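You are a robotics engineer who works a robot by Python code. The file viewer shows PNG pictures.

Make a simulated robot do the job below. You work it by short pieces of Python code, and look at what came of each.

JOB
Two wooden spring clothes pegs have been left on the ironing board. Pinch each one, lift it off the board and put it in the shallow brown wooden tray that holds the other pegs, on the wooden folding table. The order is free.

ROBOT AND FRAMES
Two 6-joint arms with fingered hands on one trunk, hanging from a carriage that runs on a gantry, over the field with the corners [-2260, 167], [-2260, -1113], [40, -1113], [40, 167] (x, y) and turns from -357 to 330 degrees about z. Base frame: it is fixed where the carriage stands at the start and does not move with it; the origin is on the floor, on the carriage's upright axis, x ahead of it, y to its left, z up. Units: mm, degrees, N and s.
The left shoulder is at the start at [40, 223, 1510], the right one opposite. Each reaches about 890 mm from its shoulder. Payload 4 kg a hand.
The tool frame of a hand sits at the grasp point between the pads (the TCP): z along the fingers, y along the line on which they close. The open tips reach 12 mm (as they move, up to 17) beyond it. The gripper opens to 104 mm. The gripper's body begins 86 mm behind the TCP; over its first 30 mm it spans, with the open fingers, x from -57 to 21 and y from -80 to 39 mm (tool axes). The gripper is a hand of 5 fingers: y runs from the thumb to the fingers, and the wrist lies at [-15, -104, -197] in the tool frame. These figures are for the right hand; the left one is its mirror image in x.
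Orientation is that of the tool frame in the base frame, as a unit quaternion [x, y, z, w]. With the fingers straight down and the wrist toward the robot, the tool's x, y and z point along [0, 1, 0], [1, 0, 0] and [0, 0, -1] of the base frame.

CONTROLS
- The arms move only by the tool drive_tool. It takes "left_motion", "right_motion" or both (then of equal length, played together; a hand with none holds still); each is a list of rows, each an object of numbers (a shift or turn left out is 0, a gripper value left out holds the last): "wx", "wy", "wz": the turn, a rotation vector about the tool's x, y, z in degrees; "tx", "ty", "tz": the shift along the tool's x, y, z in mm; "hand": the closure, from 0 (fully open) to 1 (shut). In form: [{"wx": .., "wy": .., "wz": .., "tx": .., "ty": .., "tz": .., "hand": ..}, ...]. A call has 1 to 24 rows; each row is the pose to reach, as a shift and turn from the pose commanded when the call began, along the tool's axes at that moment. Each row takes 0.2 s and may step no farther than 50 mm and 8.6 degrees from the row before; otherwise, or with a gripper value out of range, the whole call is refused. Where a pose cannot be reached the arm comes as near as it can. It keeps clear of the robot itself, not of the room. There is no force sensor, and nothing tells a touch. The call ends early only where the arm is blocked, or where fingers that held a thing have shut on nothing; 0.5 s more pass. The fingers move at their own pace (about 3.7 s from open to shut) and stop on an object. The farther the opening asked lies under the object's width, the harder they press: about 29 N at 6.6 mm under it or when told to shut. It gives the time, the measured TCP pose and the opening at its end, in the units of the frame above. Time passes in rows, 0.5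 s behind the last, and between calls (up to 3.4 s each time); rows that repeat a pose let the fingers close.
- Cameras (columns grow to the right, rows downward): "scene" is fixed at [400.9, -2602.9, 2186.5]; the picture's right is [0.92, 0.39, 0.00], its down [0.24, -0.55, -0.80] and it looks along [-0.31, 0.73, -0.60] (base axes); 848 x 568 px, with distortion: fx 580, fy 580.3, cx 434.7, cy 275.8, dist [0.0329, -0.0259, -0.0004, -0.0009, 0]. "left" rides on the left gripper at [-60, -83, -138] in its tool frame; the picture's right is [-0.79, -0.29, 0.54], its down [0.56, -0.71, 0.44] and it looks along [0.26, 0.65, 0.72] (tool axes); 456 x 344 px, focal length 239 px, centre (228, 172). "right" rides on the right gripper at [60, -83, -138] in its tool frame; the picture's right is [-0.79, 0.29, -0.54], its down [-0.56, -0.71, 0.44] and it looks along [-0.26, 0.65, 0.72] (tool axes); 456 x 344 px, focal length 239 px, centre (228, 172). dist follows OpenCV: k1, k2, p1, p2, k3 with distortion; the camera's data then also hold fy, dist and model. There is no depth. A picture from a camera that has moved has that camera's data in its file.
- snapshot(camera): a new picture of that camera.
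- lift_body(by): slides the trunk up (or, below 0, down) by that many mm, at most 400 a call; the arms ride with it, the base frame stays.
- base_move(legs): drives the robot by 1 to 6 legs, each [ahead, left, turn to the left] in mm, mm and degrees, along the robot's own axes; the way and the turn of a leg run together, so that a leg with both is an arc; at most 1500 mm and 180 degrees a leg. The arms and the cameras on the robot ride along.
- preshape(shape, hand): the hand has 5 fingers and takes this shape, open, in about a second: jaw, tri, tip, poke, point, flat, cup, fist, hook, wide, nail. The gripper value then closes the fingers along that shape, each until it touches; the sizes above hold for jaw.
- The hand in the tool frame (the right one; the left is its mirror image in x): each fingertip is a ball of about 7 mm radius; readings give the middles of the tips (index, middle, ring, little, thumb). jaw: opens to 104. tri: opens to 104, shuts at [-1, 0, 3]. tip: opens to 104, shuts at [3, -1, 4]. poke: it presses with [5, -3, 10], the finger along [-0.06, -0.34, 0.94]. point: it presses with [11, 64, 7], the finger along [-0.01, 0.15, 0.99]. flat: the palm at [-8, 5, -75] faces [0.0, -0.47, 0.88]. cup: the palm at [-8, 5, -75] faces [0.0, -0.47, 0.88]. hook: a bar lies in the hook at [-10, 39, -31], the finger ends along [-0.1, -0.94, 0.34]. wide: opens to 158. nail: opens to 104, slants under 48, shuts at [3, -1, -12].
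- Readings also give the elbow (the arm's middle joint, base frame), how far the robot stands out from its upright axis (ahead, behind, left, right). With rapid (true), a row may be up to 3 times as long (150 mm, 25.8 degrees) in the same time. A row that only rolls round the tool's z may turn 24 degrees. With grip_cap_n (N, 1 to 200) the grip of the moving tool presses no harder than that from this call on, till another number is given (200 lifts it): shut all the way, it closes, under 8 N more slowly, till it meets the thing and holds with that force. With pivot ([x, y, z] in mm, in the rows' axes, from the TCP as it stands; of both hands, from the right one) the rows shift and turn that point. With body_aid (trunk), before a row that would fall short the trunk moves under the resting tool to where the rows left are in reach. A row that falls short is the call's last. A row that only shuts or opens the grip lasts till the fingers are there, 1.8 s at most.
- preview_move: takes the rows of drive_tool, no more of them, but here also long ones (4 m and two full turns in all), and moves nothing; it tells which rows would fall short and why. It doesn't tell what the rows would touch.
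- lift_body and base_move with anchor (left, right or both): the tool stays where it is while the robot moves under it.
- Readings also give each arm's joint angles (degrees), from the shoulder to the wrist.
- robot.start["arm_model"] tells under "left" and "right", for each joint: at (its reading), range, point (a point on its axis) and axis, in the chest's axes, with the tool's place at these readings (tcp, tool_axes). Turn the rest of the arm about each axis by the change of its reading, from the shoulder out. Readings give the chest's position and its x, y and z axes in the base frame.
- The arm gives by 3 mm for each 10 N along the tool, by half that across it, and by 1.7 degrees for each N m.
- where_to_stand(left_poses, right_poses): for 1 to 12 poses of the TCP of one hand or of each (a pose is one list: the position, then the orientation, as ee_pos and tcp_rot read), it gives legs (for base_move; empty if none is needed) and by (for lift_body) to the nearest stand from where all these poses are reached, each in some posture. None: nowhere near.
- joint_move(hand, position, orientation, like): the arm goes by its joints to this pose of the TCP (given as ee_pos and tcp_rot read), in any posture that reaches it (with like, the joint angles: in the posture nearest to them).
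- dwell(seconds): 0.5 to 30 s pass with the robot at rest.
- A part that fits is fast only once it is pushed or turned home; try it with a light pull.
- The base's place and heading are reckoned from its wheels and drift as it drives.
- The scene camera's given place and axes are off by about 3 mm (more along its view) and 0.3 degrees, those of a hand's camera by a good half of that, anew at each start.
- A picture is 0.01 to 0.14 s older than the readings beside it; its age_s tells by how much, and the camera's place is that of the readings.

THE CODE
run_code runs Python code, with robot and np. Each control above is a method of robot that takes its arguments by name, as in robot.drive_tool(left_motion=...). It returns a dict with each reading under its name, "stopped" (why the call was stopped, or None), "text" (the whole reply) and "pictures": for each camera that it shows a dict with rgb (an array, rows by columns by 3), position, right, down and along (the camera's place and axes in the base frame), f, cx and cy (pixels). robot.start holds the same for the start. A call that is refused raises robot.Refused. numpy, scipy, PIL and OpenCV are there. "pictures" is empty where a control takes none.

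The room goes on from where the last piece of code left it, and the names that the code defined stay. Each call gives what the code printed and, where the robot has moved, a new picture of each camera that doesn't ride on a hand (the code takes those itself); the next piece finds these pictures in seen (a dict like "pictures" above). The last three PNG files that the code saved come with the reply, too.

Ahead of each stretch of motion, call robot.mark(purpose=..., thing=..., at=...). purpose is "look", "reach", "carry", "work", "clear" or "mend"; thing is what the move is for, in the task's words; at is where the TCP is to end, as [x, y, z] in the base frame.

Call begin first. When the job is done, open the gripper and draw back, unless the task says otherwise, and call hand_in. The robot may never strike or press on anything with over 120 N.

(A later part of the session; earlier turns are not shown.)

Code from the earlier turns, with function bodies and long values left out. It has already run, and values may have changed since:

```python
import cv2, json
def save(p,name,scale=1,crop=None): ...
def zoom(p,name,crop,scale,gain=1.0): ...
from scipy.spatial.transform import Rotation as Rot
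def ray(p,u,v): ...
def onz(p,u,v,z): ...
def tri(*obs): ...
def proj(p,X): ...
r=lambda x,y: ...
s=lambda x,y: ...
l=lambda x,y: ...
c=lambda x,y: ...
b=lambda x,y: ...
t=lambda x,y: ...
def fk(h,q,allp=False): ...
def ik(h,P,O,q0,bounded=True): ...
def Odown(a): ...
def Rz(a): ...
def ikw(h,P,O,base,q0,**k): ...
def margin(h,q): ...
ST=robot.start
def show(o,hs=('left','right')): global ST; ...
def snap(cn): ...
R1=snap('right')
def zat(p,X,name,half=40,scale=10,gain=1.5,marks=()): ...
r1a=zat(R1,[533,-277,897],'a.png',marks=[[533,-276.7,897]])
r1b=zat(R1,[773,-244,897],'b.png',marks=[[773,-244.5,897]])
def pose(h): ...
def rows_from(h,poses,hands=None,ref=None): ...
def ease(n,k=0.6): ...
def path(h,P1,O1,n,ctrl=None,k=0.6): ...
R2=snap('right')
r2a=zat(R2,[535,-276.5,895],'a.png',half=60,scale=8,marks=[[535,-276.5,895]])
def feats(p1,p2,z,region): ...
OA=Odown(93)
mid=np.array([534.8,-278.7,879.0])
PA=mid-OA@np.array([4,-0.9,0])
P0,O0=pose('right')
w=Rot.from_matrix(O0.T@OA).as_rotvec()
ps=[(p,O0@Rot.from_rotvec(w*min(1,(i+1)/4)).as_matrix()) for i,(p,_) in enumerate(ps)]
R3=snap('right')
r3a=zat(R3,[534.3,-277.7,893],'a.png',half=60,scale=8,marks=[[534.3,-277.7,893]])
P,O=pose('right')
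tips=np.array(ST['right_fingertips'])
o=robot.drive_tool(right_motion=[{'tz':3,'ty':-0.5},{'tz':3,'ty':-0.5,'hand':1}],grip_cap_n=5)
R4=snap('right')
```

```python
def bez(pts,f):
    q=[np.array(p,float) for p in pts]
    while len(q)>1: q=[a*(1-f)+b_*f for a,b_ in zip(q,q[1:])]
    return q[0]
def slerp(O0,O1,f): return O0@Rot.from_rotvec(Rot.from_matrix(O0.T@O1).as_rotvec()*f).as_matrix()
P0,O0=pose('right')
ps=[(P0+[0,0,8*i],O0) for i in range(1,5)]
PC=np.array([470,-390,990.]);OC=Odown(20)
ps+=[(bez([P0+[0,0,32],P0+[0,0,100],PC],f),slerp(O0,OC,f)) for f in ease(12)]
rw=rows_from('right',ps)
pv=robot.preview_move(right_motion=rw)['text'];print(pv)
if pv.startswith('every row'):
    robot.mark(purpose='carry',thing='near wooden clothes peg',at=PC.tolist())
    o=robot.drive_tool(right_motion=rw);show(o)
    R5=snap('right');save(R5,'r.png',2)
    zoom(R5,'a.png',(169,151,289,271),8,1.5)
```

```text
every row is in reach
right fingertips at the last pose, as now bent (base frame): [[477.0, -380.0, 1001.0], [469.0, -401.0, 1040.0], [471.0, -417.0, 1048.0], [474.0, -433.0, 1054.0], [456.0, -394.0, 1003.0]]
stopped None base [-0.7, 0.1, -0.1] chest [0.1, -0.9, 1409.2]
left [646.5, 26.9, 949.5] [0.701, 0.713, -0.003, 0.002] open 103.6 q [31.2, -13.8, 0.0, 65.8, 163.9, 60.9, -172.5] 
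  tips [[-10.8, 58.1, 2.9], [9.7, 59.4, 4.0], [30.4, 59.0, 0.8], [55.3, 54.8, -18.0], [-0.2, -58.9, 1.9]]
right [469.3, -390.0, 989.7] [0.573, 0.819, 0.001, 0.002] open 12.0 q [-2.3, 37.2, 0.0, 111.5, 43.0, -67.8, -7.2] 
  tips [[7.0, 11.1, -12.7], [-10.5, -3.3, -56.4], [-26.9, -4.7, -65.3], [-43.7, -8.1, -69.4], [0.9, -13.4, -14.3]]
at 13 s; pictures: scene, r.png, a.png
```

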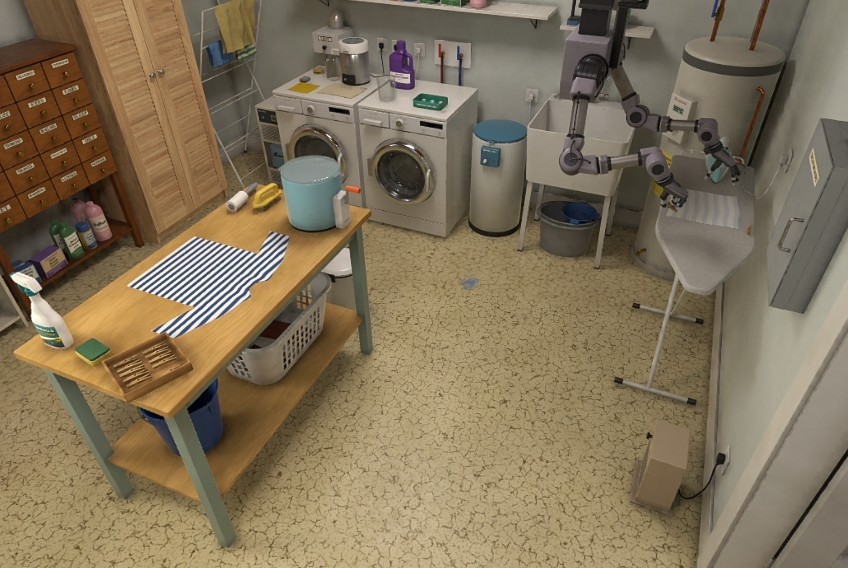

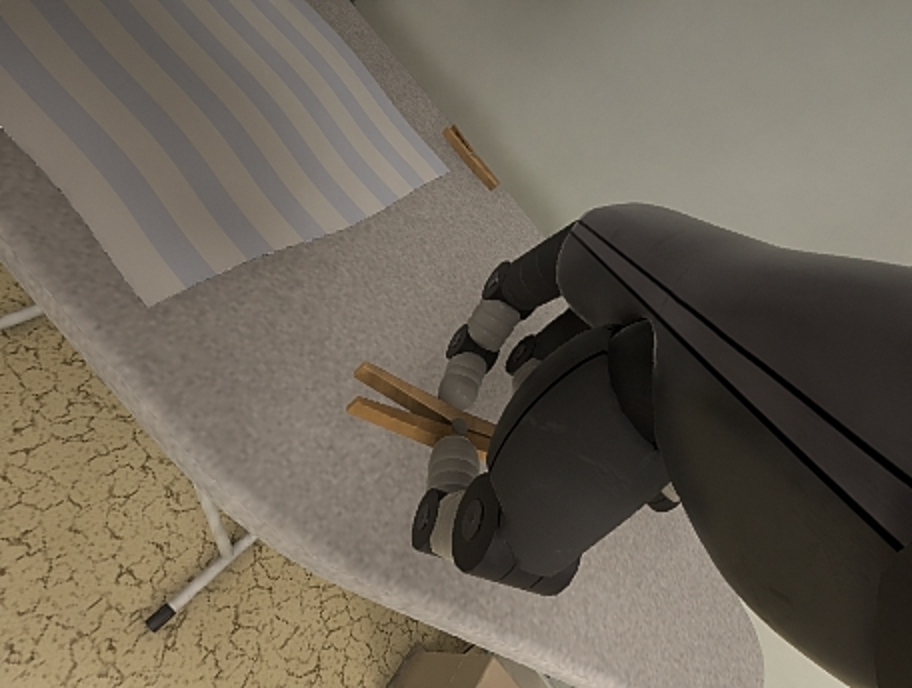

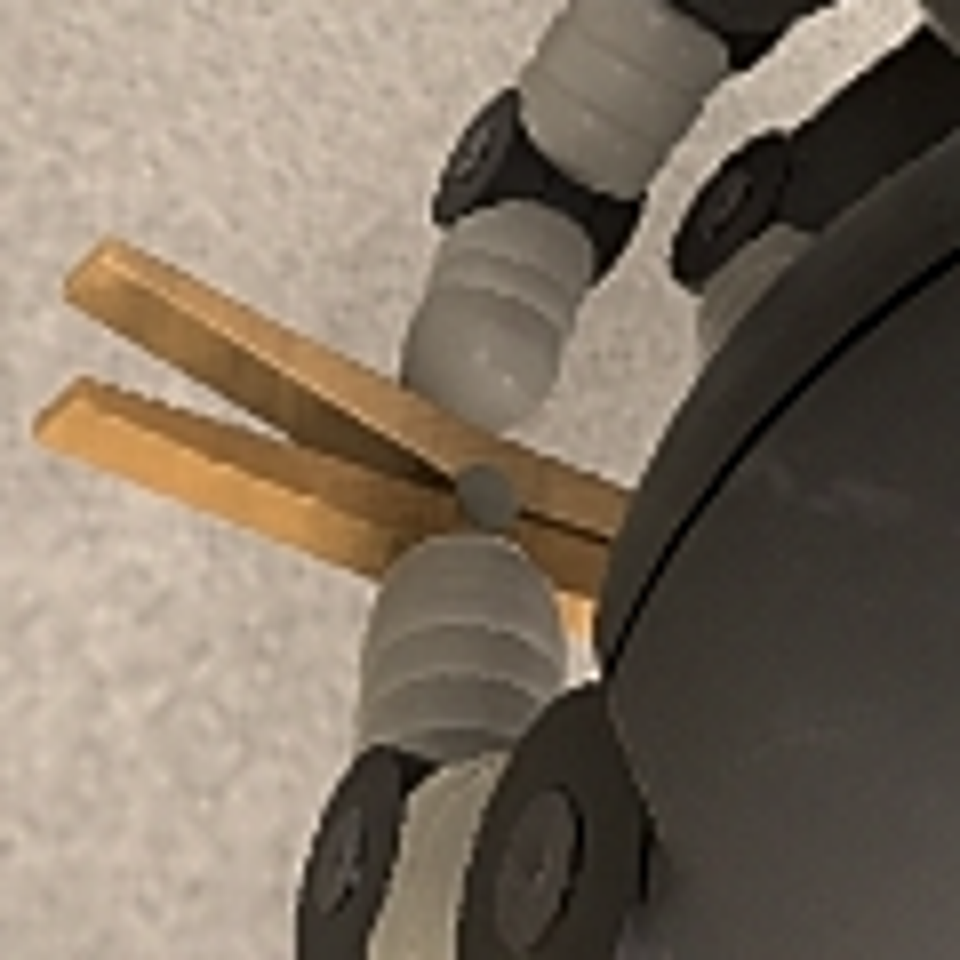

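```python
r5b=zat(R5,[776,-245,893],'b.png',half=30,scale=14,marks=[[776,-245,893]])
res=[]
for y in (-50,-80,-110,-140,-170,-200,-230,-260):
  for th in (-14,-18,-22,-26,-30,-34):
        base=(32,y,th,1409);ms=[];qs=[]
        for zz in (876,935):
            q,e=ikw('left',[779,-241,zz],Odown(8),base,[45,-5,0,40,150,45,-145]);ms.append(margin('left',q) if e<.5 else -e);qs.append(q)
        res.append((min(ms),base,qs))
res.sort(key=lambda x:-x[0])
for m,bs,qs in res[:12]: print(round(m,1),bs,*qs)
```

```text
b.png 207 47 14
1.4 (32, -110, -34, 1409) [  48.3    7.6    0.    27.5  157.4   48.  -131.3] [  42.1    8.6    0.    49.6  162.6   62.9 -138.1]
1.1 (32, -140, -30, 1409) [  48.7    6.1    0.    26.8  157.7   46.4 -134.2] [  42.3    6.9    0.    49.3  162.9   61.5 -141.1]
0.7 (32, -170, -26, 1409) [  50.     4.6    0.    24.2  157.7   43.9 -136.8] [  42.7    5.3    0.    48.4  163.3   59.9 -144.1]
-1.6 (32, -200, -22, 1409) [  54.9    3.2    0.    14.4  156.1   38.3 -137.3] [  43.6    3.8    0.    46.7  163.7   58.  -147.2]
-3.2 (32, -230, -18, 1409) [  54.9    2.     0.    14.3  157.3   36.5 -140.9] [  44.8    2.3    0.    44.2  164.    55.8 -150. ]
-5.1 (32, -140, -34, 1409) [  41.4   10.4    0.    39.4  162.8   52.2 -135.8] [  38.4   10.8    0.    55.4  164.    64.9 -139.2]
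-5.6 (32, -170, -30, 1409) [  42.1    8.9    0.    38.3  163.    50.4 -138.8] [  38.9    9.1    0.    54.7  164.    63.4 -142.1]
-6.4 (32, -200, -26, 1409) [  43.3    7.5    0.    36.1  163.4   48.2 -141.9] [  39.7    7.4    0.    53.4  164.    61.7 -145.1]
-7.3 (32, -110, -30, 1409) [  55.1    3.6    0.    15.2  151.9   41.4 -127.9] [  46.9    4.     0.    41.5  159.    59.  -138. ]
-7.3 (32, -230, -22, 1409) [  45.1    6.1    0.    32.7  163.7   45.5 -145. ] [  40.8    5.8    0.    51.3  164.    59.8 -147.9]
-7.4 (32, -260, -14, 1409) [  54.9    0.9    0.    14.   158.6   34.7 -144.6] [  46.8    0.8    0.    40.4  164.    53.2 -152.6]
-7.6 (32, -80, -34, 1409) [  55.1    5.1    0.    15.2  151.6   42.6 -125.1] [  47.1    5.7    0.    41.1  158.7   60.1 -135.1]
at 13 s; pictures: b.png
```

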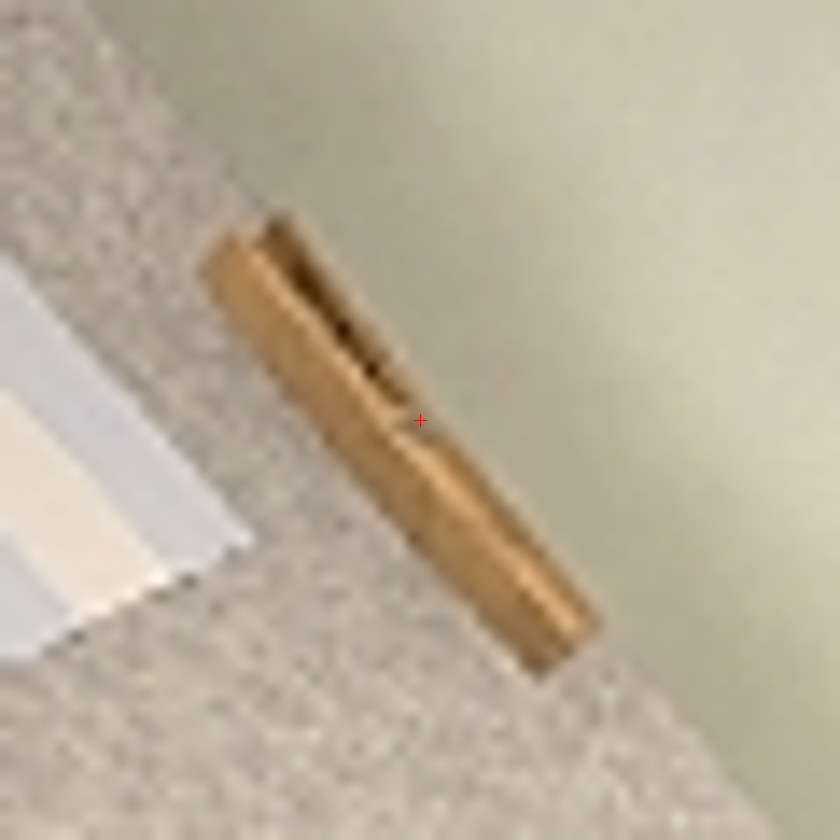

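```python
print(tri(r(636,213),r1b(402,413),l(673,342),r5b(413,420)))
print([onz(*r5b(*q),892.5) for q in [(413,420),(278,210),(238,232),(593,628)]])
qq=lambda O:Rot.from_matrix(O).as_quat().tolist()
print(robot.where_to_stand(left_poses=[[779,-241,876]+qq(Odown(9)),[779,-241,930]+qq(Odown(9))]))
print(robot.where_to_stand(right_poses=[[-891,-1836,840]+qq(Odown(-36))]))
print(robot.where_to_stand(left_poses=[[-877,-1743,840]+qq(Odown(-12))],right_poses=[[-891,-1836,840]+qq(Odown(-36))]))
print(robot.base_move.__doc__)
```

```text
(array([ 774.8, -245.2,  894.6]), array([1.3, 1. , 1.4, 1.6]))
[array([ 775.4, -244.3,  892.5]), array([ 783.3, -209.5,  892.5]), array([ 771.7, -211. ,  892.5]), array([ 776.9, -280.8,  892.5])]
{'stopped': None, 'text': 'legs: [[39.9, -225.0, 0.0], [0.0, 0.0, -30.0]]\nby: -200.0', 'legs': [[39.9, -225.0, 0.0], [0.0, 0.0, -30.0]], 'by': -200.0, 'pictures': {}}
{'stopped': None, 'text': 'legs: [[-1050.0, -1109.7, 0.0], [0.0, 0.0, -15.0]]\nby: -100.0', 'legs': [[-1050.0, -1109.7, 0.0], [0.0, 0.0, -15.0]], 'by': -100.0, 'pictures': {}}
{'stopped': None, 'text': 'legs: None\nby: None', 'legs': None, 'by': None, 'pictures': {}}
None
at 13 s; pictures: scene
```

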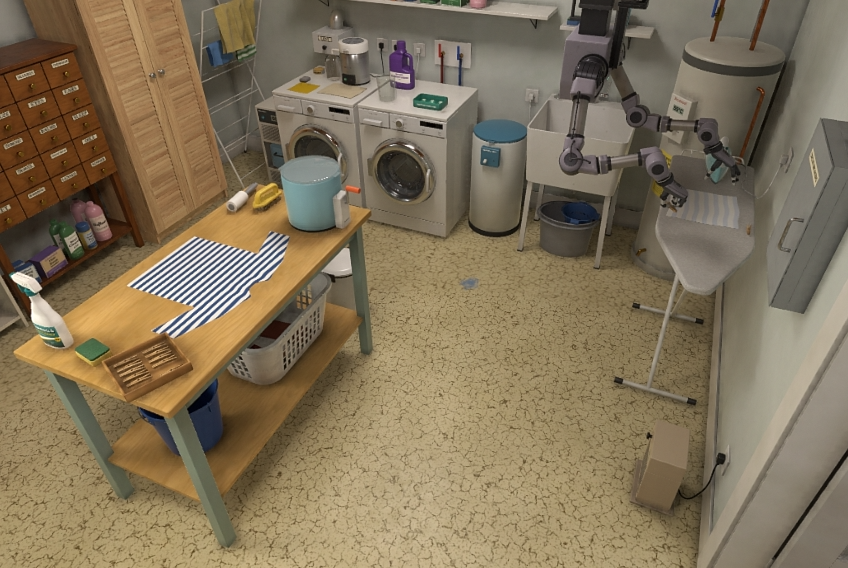

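```python
def arc_leg(a,b_):
    th=np.radians(b_[2]-a[2]);d=Rz(-a[2])[:2,:2]@(np.array(b_[:2],float)-a[:2])
    if abs(th)>1e-4:
        V=np.array([[np.sin(th),-(1-np.cos(th))],[1-np.cos(th),np.sin(th)]])/th;d=np.linalg.solve(V,d)
    return [round(float(d[0]),1),round(float(d[1]),1),round(float(np.degrees(th)),1)]
leg=arc_leg(ST['robot x, y, heading'],[36,-175,-27]);print(leg)
robot.mark(purpose='reach',thing='far wooden clothes peg on the ironing board',at=[777,-241,877])
o=robot.base_move(legs=[leg]);show(o);print(o['text'][:200])
o=robot.preshape(shape='nail',hand='left');show(o,['left'])
L2=snap('left');save(L2,'l.png',2)
```

```text
[77.4, -163.1, -26.9]
stopped None base [38.1, -175.0, -26.8] chest [37.4, -175.0, 1410.4]
left [626.0, -440.1, 949.0] [0.847, 0.531, -0.003, 0.001] open 103.6 q [31.2, -13.8, 0.0, 65.8, 163.8, 60.9, -172.5] 
  tips [[-10.8, 58.1, 2.9], [9.7, 59.4, 4.0], [30.4, 59.0, 0.8], [55.3, 54.8, -18.0], [-0.2, -58.9, 1.9]]
right [283.0, -734.1, 989.1] [0.747, 0.665, 0.0, 0.002] open 11.4 q [-2.3, 37.2, 0.0, 111.5, 43.1, -67.8, -7.2] 
  tips [[7.0, 11.1, -12.7], [-10.5, -3.3, -56.4], [-26.9, -4.7, -65.3], [-43.7, -8.1, -69.4], [-0.1, -12.4, -14.0]]
clock: 15.4
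left_ee_pos: [626.0, -440.1, 949.0]
left_tcp_rot: [0.847, 0.531, -0.003, 0.001]
left_opening: 103.6
left_shape: jaw
left_fingertips: [[-10.8, 58.1, 2.9], [9.7, 59.4, 4.0], [30.4, 59.0, 0.8
stopped None base [38.2, -175.3, -26.9] chest [37.6, -175.1, 1410.4]
left [626.1, -440.3, 949.0] [0.847, 0.531, -0.003, 0.001] open 98.7 q [31.2, -13.8, 0.0, 65.8, 163.8, 60.9, -172.4] 
  tips [[-10.4, 56.9, 2.9], [10.0, -4.0, -43.3], [26.1, -6.6, -52.1], [42.3, -10.9, -55.8], [-0.2, -58.9, 1.9]]
at 16 s; pictures: scene, l.png
```

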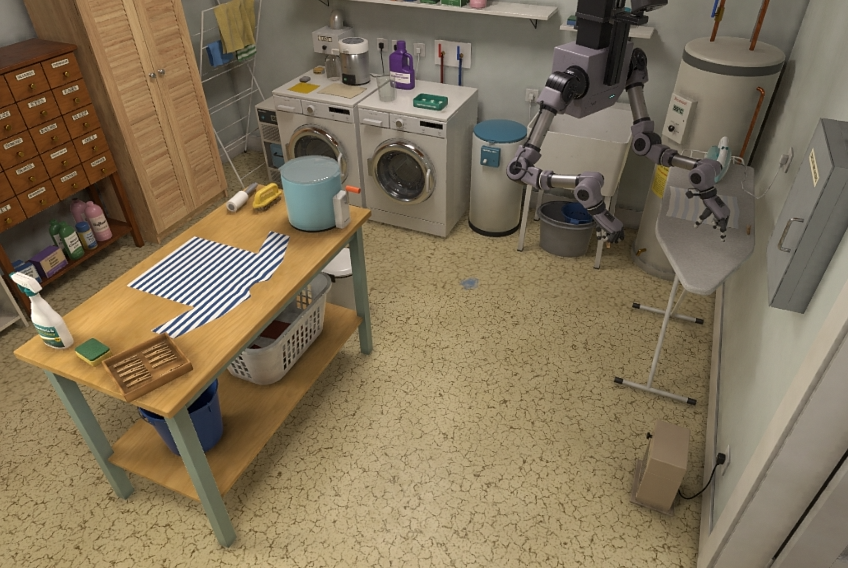

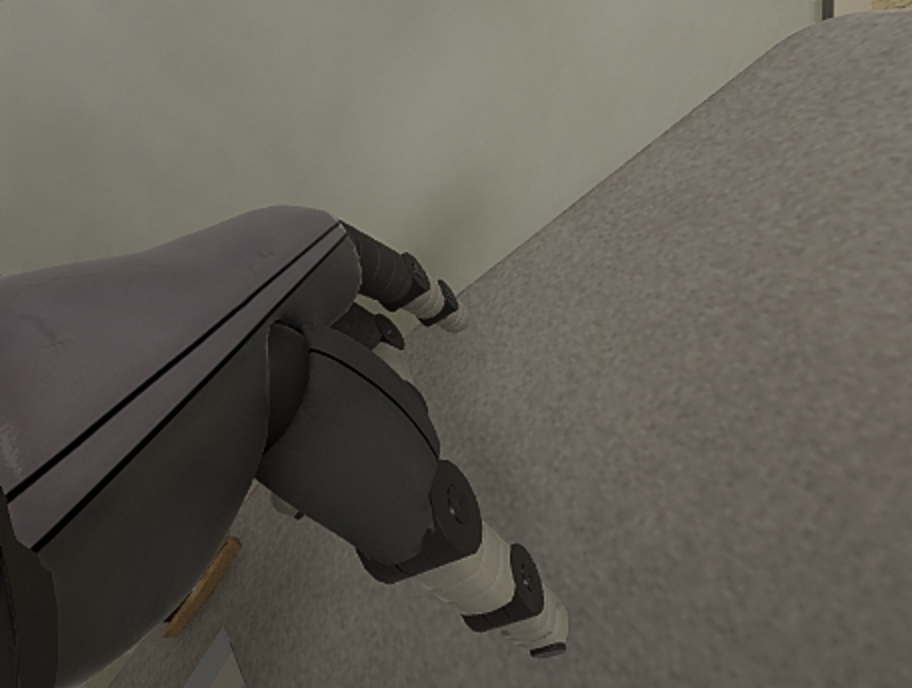

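```python
R6=snap('right');zoom(R6,'a.png',(169,151,289,271),8,1.5)
def basenow(): return (*ST['robot x, y, heading'],ST['chest position'][2])
def check(h,ps,base=None,q=None,every=1):
    q=ST[h+'_joint angles'] if q is None else q
    for i,(P,O) in enumerate(ps):
        q,e=ikw(h,P,O,base or basenow(),q)
        if i%every==0 or i==len(ps)-1: print(np.array(P),q,round(e,1))
    return q
OB=Odown(11)
PB=np.array([776,-245,922.])-OB@np.array([-4,-0.9,0])
ps=path('left',PB,OB,14,ctrl=[[735,-300,942]])
q=check('left',ps)
check('left',[(PB+[0,0,-46],OB)],q=q)
rw=rows_from('left',ps,[0.785]*14)
print(robot.preview_move(left_motion=rw+rows_from('left',[(PB+[0,0,-23],OB),(PB+[0,0,-46],OB)]))['text'])
```

```text
[ 634.1 -429.9  948.5] [  30.8  -12.6    0.    66.7  164.    61.4 -171.4] 1.0
[ 645.2 -415.6  947.6] [  31.   -11.1    0.    67.   164.    61.8 -169.8] 2.1
[ 658.5 -398.4  946.5] [  31.3   -9.4    0.    67.   164.    62.2 -167.7] 3.4
[ 673.2 -379.3  945. ] [  31.7   -7.4    0.    66.7  164.    62.5 -165.3] 4.4
[ 688.5 -359.3  943.2] [  32.3   -5.3    0.    66.   164.    62.7 -162.6] 5.2
[ 703.6 -339.4  941.1] [  33.    -3.2    0.    64.9  164.    62.8 -159.7] 5.6
[ 718.1 -320.3  938.8] [  33.9   -1.3    0.    63.4  164.    62.8 -156.8] 5.4
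[ 731.3 -302.6  936.1] [  34.8    0.5    0.    61.7  164.    62.6 -153.8] 4.6
[ 743.1 -286.7  933.4] [  35.8    2.1    0.    59.7  164.    62.3 -151. ] 3.4
[ 753.3 -272.9  930.6] [  36.8    3.5    0.    57.6  164.    62.  -148.4] 1.8
[ 761.6 -261.4  927.9] [  37.8    4.6    0.    55.6  164.    61.7 -146. ] 0.0
[ 768.1 -252.2  925.5] [  38.7    5.2    0.    53.7  163.1   61.5 -143.6] 0.0
[ 773.  -245.4  923.5] [  39.5    5.6    0.    52.1  162.4   61.3 -141.5] 0.0
[ 776.1 -240.9  922. ] [  40.     5.9    0.    50.9  161.8   61.1 -140.1] 0.0
[ 776.1 -240.9  876. ] [  43.8    5.3    0.    36.   158.4   50.6 -135.3] 0.0
left hand would fall short: row 5, 6, 7 (row 5: joint 4 at its end (1 is at the shoulder); short by 11.0 mm and 1.0 degrees; another posture of the arm reaches the last pose; with body_aid the robot looks for a place from which the rows are in reach)
left fingertips at the last pose, as now bent (base frame): [[835.0, -241.0, 874.0], [771.0, -232.0, 920.0], [765.0, -217.0, 929.0], [758.0, -202.0, 933.0], [719.0, -252.0, 875.0]]
at 16 s; pictures: scene, a.png
```

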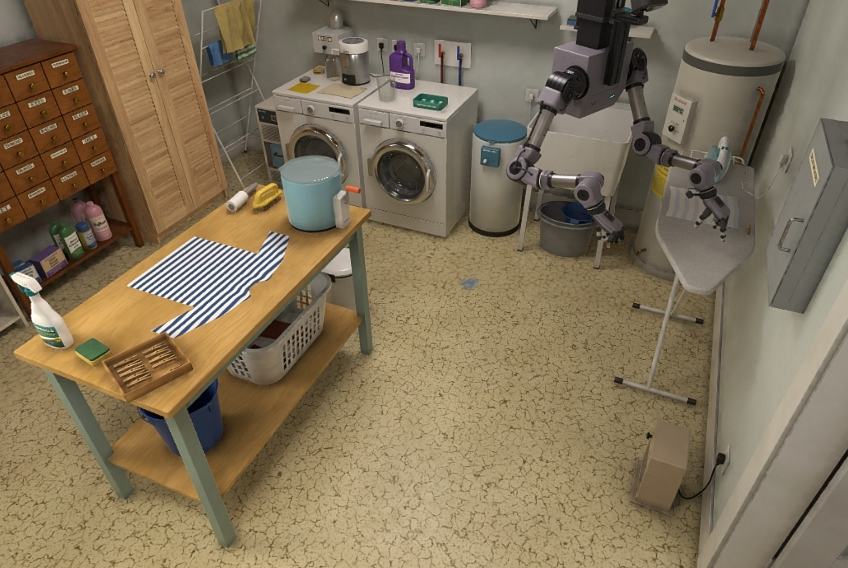

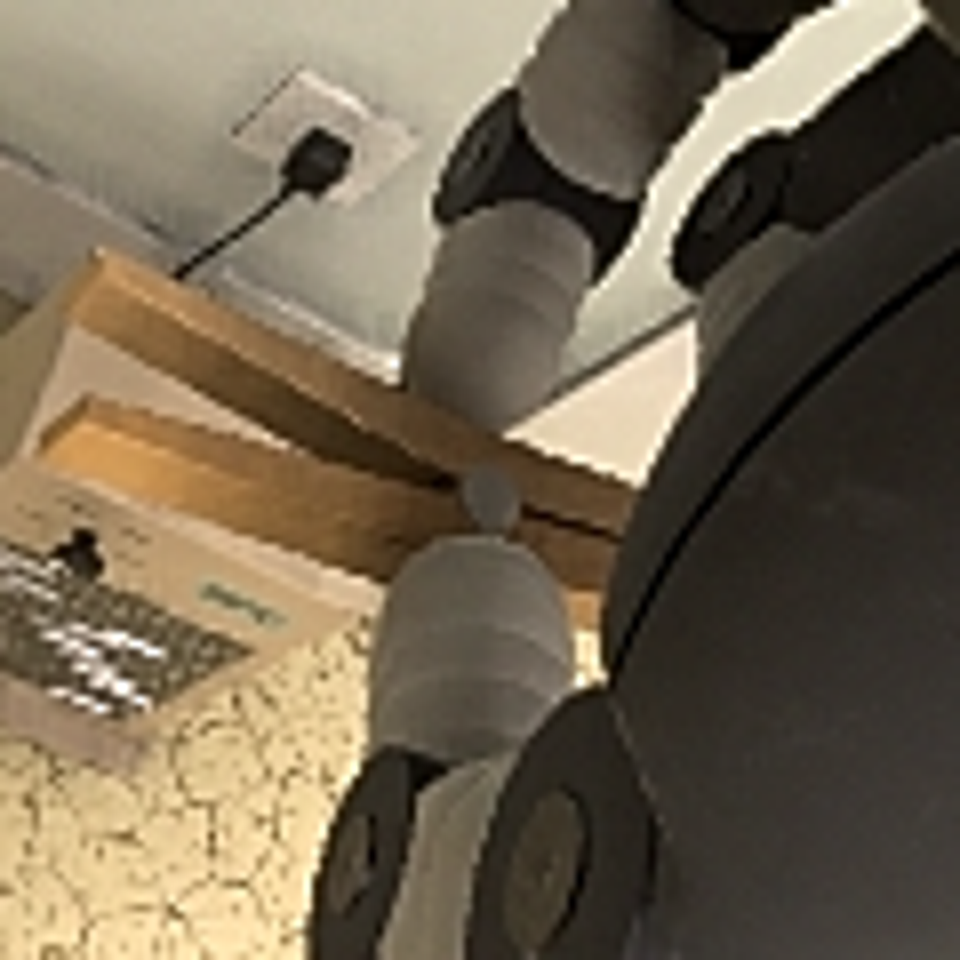

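```python
P0,O0=pose('left')
fs=ease(14)
ps=[(bez([P0,[735,-310,935],PB],f),slerp(O0,OB,1-(1-f)**1.9)) for f in fs]
check('left',ps,every=2)
rw=rows_from('left',ps,[0.785]*14)
pv=robot.preview_move(left_motion=rw+rows_from('left',[(PB+[0,0,-23],OB),(PB+[0,0,-46],OB)]))['text'];print(pv)
if pv.startswith('every row'):
    o=robot.drive_tool(left_motion=rw);show(o)
    L3=snap('left');save(L3,'l.png',2)
    l3b=zat(L3,[776,-245,892.5],'a.png',half=60,scale=8,gain=2,marks=[[776,-245,892.5]])
```

```text
[ 634.1 -430.7  948. ] [  30.9  -12.8    0.    66.5  163.3   61.4 -170.1] 0.0
[ 658.5 -401.   944.6] [  31.8  -10.1    0.    66.2  161.3   62.6 -162.8] 0.0
[ 688.5 -363.7  940.2] [  33.3   -6.5    0.    64.3  159.5   63.9 -154.5] 0.0
[ 718.1 -325.3  935.2] [  35.4   -2.8    0.    61.1  158.7   64.5 -147.3] 0.0
[ 743.1 -291.   930.4] [  37.5    0.6    0.    57.2  158.9   64.2 -142.4] 0.0
[ 761.6 -264.   926.1] [  39.     3.4    0.    53.8  159.9   63.  -140.2] 0.0
[ 773.  -246.1  923. ] [  39.8    5.3    0.    51.5  161.2   61.6 -139.9] 0.0
[ 776.1 -240.9  922. ] [  40.     5.9    0.    50.9  161.8   61.1 -140.1] 0.0
every row is in reach
left fingertips at the last pose, as now bent (base frame): [[835.0, -241.0, 874.0], [771.0, -232.0, 920.0], [765.0, -217.0, 929.0], [758.0, -202.0, 933.0], [719.0, -252.0, 875.0]]
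stopped None base [38.2, -175.3, -26.9] chest [37.6, -175.0, 1410.4]
left [776.4, -241.0, 923.7] [0.636, 0.771, -0.002, 0.0] open 20.6 q [40.5, 5.8, 0.0, 50.3, 161.9, 61.0, -140.1] 
  tips [[-6.6, 17.2, -11.6], [9.7, -4.5, -48.0], [26.0, -6.4, -54.8], [42.0, -11.1, -62.0], [-0.6, -19.3, -12.7]]
right [283.1, -734.1, 988.9] [0.747, 0.665, 0.0, 0.002] open 11.4 q [-2.3, 37.2, 0.0, 111.5, 43.1, -67.8, -7.2] 
  tips [[7.0, 11.1, -12.7], [-10.5, -3.3, -56.4], [-26.9, -4.7, -65.3], [-43.7, -8.1, -69.4], [-0.1, -12.4, -14.0]]
a.png 198 172 8
at 19 s; pictures: scene, l.png, a.png
```

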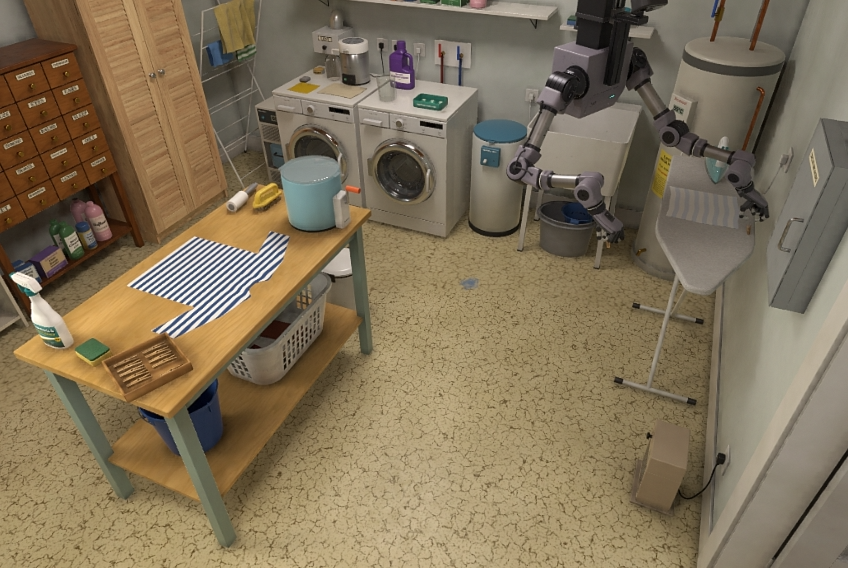

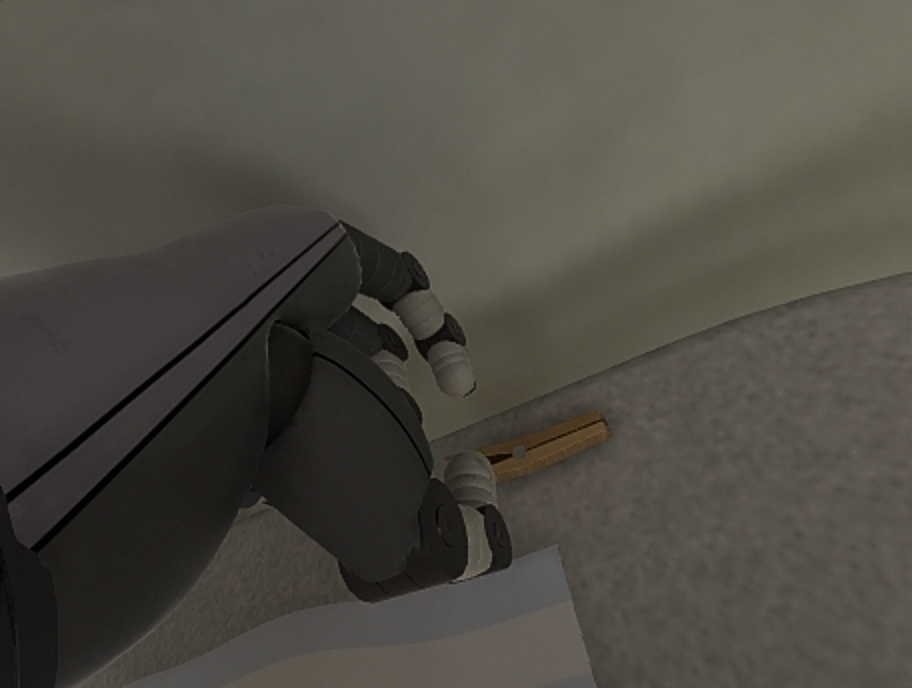

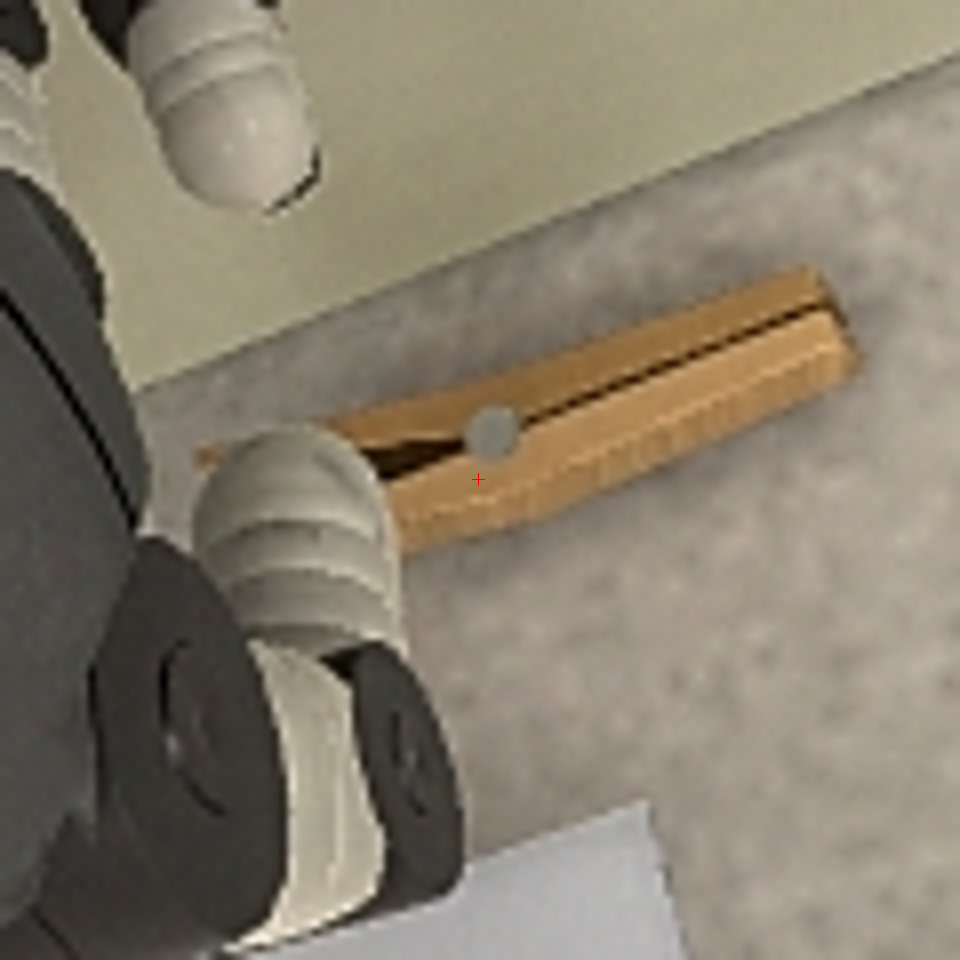

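```python
print([onz(*l3b(*q),892.5) for q in [(491,434),(825,303),(520,422),(487,378),(505,487),(812,265),(840,338)]])
print('edge',[onz(*l3b(*q),883) for q in [(135,388),(500,243),(955,52)]],'cloth',onz(*l3b(645,800),884.5))
print(tri(l3b(491,434),l(673,342)),tri(l3b(491,434),r5b(413,420)),tri(l3b(491,434),r(636,213)))
print('cloth corner',tri(l3b(645,800),(L2,112.3,313.5)),tri(l3b(645,800),r5b(256,540)),onz(*r5b(256,540),884.5))
P,O=pose('left');tips=np.array(ST['left_fingertips'])
for i in (0,4):
    X=P+O@tips[i];print(X,(proj(L3,X)[0]-[198,172])*8)
print('cam in tool',O.T@(L3['position']-P))
l2b=zat(L2,[780,-247,892.5],'a.png',half=40,scale=10,gain=2.5,marks=[[780,-247,892.5]])
```

```text
[array([ 780.1, -247.3,  892.5]), array([ 780.7, -283. ,  892.5]), array([ 780.2, -250.7,  892.5]), array([ 785.9, -248.3,  892.5]), array([ 774.4, -247.6,  892.5]), array([ 784.7, -283.1,  892.5]), array([ 777. , -283.3,  892.5])]
edge [array([ 805.5, -199.6,  883. ]), array([ 804.8, -249.6,  883. ]), array([ 805.1, -301.8,  883. ])] cloth [ 745.  -251.   884.5]
(array([ 778.7, -248. ,  892.9]), array([1.1, 1.1])) (array([ 782. , -243.9,  888.2]), array([1.6, 1.6])) (array([ 782.2, -244.1,  888.7]), array([1.7, 1.7]))
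cloth corner (array([ 746.8, -249. ,  877.6]), array([0.5, 0.5])) (array([ 745.9, -247.9,  880.5]), array([1.6, 1.6])) [ 740.4 -248.   884.5]
[ 794.6 -244.2  935.3] [212.1 163.9]
[ 757.6 -245.2  936.5] [274.5 559.3]
cam in tool [ -60.9  -83.8 -139.3]
a.png 54 254 10
at 19 s; pictures: a.png
```

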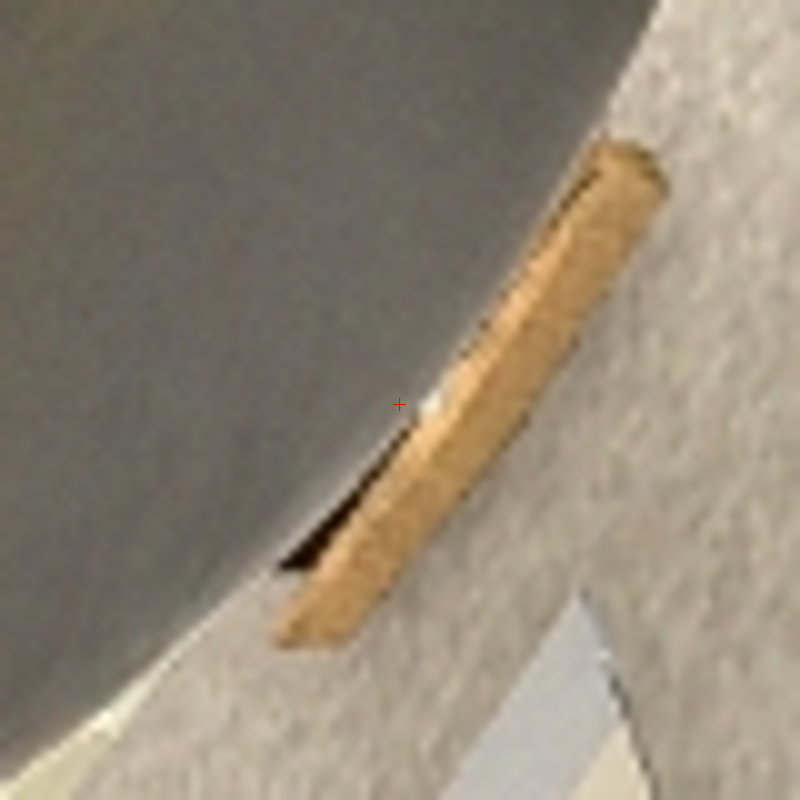

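```python
XB=onz(*l3b(491-19,434+31),892.5);print(XB)
OB=Odown(12.5)
PB=np.array([XB[0],XB[1],876.3])-OB@np.array([-3.6,-1.0,0])
ps=path('left',PB,OB,7,ctrl=[PB+[0,0,25],PB+[0,0,10]])
P0,O0=pose('left')
ps=[(p,slerp(O0,OB,min(1,(i+1)/3))) for i,(p,_) in enumerate(ps)]
print([p for p,_ in ps])
# rows count from the commanded pose (z 922), which the last reading exceeded by 1.7 mm
ref=(P0-[0,0,0.8],O0)
robot.mark(purpose='reach',thing='far wooden clothes peg on the ironing board',at=[round(float(v)) for v in PB])
o=robot.drive_tool(left_motion=rows_from('left',ps,ref=ref));show(o,['left'])
L4=snap('left');save(L4,'l.png',2)
zoom(L4,'a.png',(167,151,287,271),8,2.2)
```

```text
[ 777.7 -244.6  892.5]
[array([ 776.8, -241. ,  917.8]), array([ 777.2, -240.9,  909.2]), array([ 777.6, -240.9,  899.8]), array([ 777.8, -240.9,  891.2]), array([ 777.9, -240.9,  884.1]), array([ 777.9, -240.9,  879.1]), array([ 777.9, -240.9,  876.3])]
stopped None base [38.2, -175.3, -26.9] chest [37.6, -175.1, 1410.4]
left [778.3, -241.9, 876.6] [0.626, 0.78, 0.003, -0.001] open 20.6 q [46.2, 4.7, 0.0, 31.8, 155.8, 49.9, -132.3] 
  tips [[-6.6, 17.2, -11.6], [9.7, -4.5, -48.0], [26.0, -6.4, -54.8], [42.0, -11.1, -62.0], [-0.6, -19.3, -12.7]]
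at 21 s; pictures: scene, l.png, a.png
```

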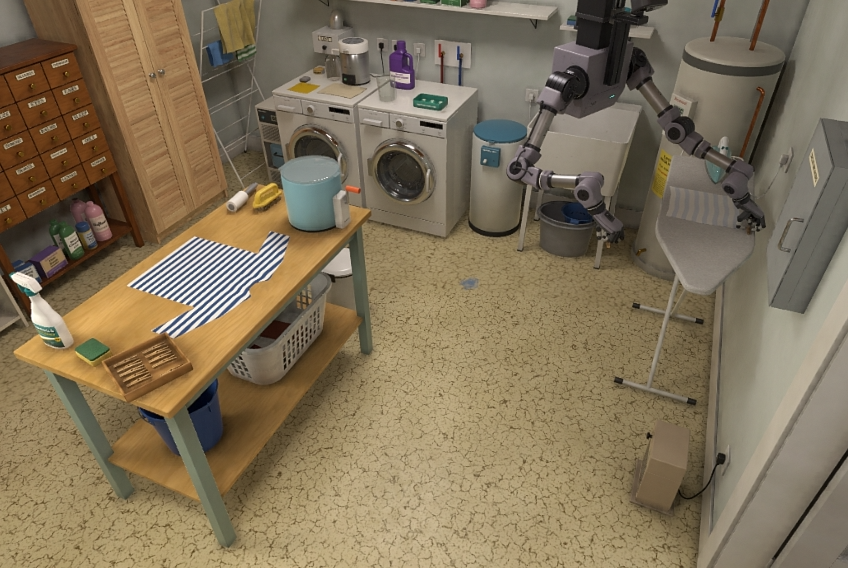

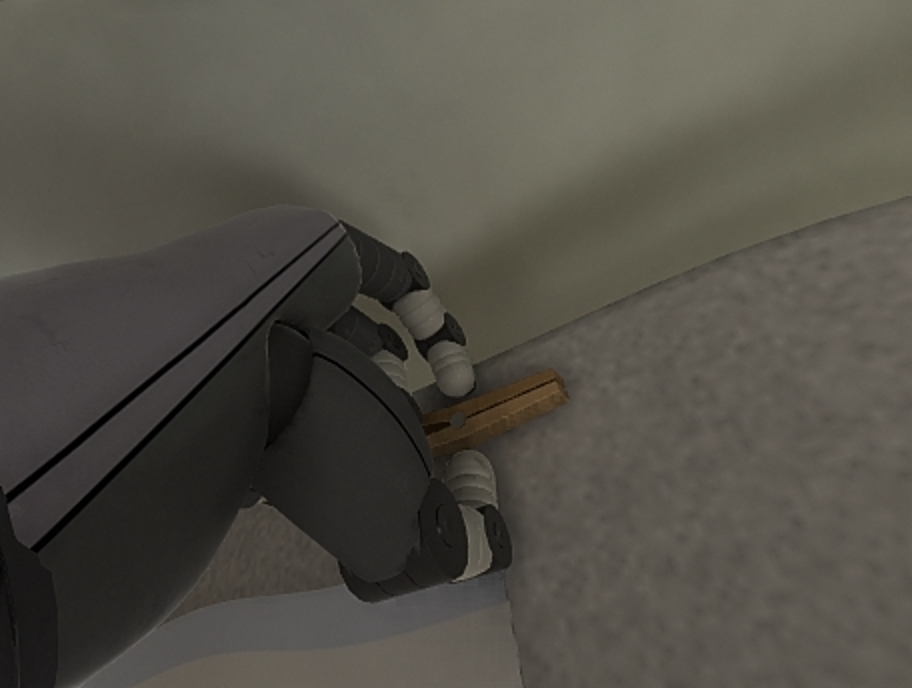

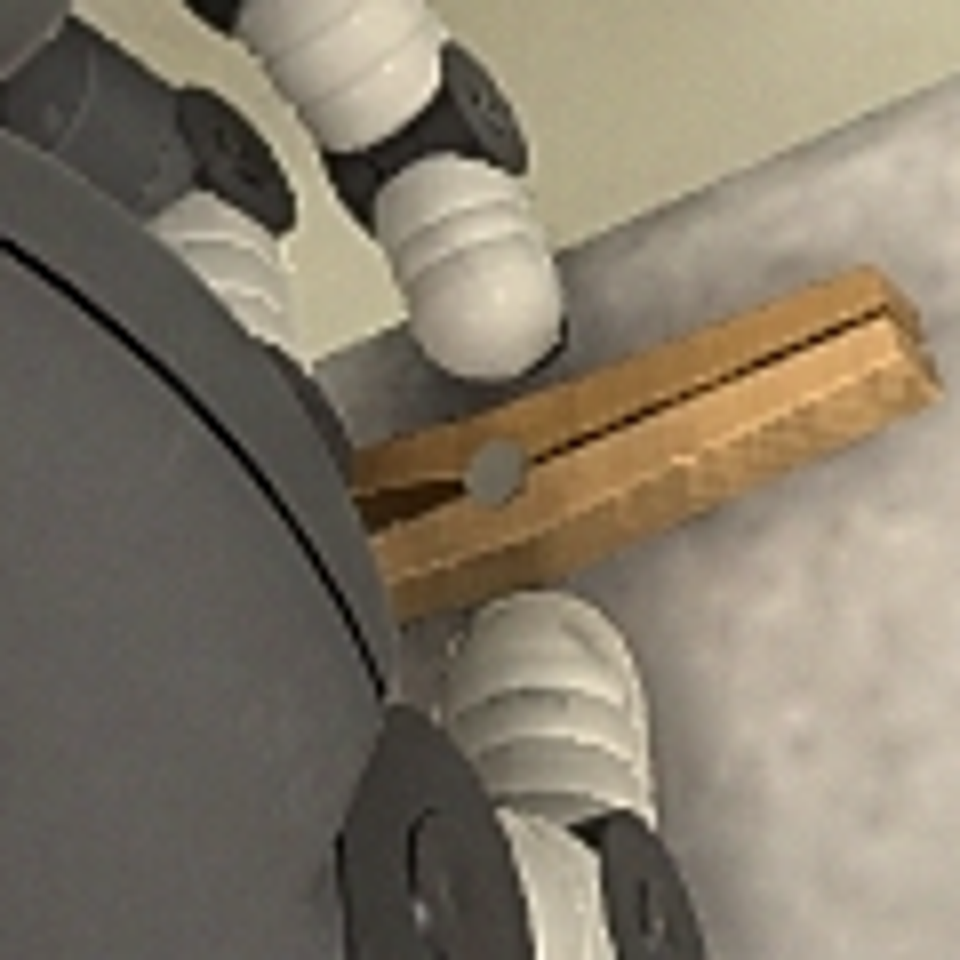

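```python
l4=lambda x,y:(L4,167+x/8,151+y/8)
print(tri(l3b(491,434),l4(496,472)),tri(l3b(825,303),l4(890,308)),onz(*l4(496-19,472+31),892.5))
o=robot.drive_tool(left_motion=[{'tz':1.2,'ty':0.5},{'tz':1.2,'ty':0.5,'hand':1}],grip_cap_n=5);show(o)
L5=snap('left');zoom(L5,'a.png',(167,151,287,271),8,2.2)
```

```text
(array([ 783.5, -244.7,  885.2]), array([0.4, 0.4])) (array([ 784.1, -282. ,  885.2]), array([0.5, 0.5])) [ 777.7 -247.   892.5]
stopped None base [38.2, -175.3, -26.9] chest [37.6, -175.1, 1410.4]
left [778.9, -241.1, 875.3] [0.626, 0.78, 0.003, -0.001] open 11.9 q [46.5, 4.7, 0.0, 31.0, 155.6, 49.4, -132.1] 
  tips [[-6.7, 11.1, -11.6], [9.8, -3.5, -53.0], [25.2, -7.2, -61.9], [42.3, -9.1, -64.8], [-1.1, -14.1, -13.9]]
right [282.9, -734.3, 989.0] [0.747, 0.665, 0.0, 0.002] open 11.6 q [-2.3, 37.2, 0.0, 111.5, 43.1, -67.8, -7.2] 
  tips [[6.5, 11.3, -11.6], [-10.5, -3.3, -56.4], [-26.9, -4.7, -65.3], [-43.7, -8.1, -69.4], [0.9, -13.4, -14.0]]
at 23 s; pictures: scene, a.png
```

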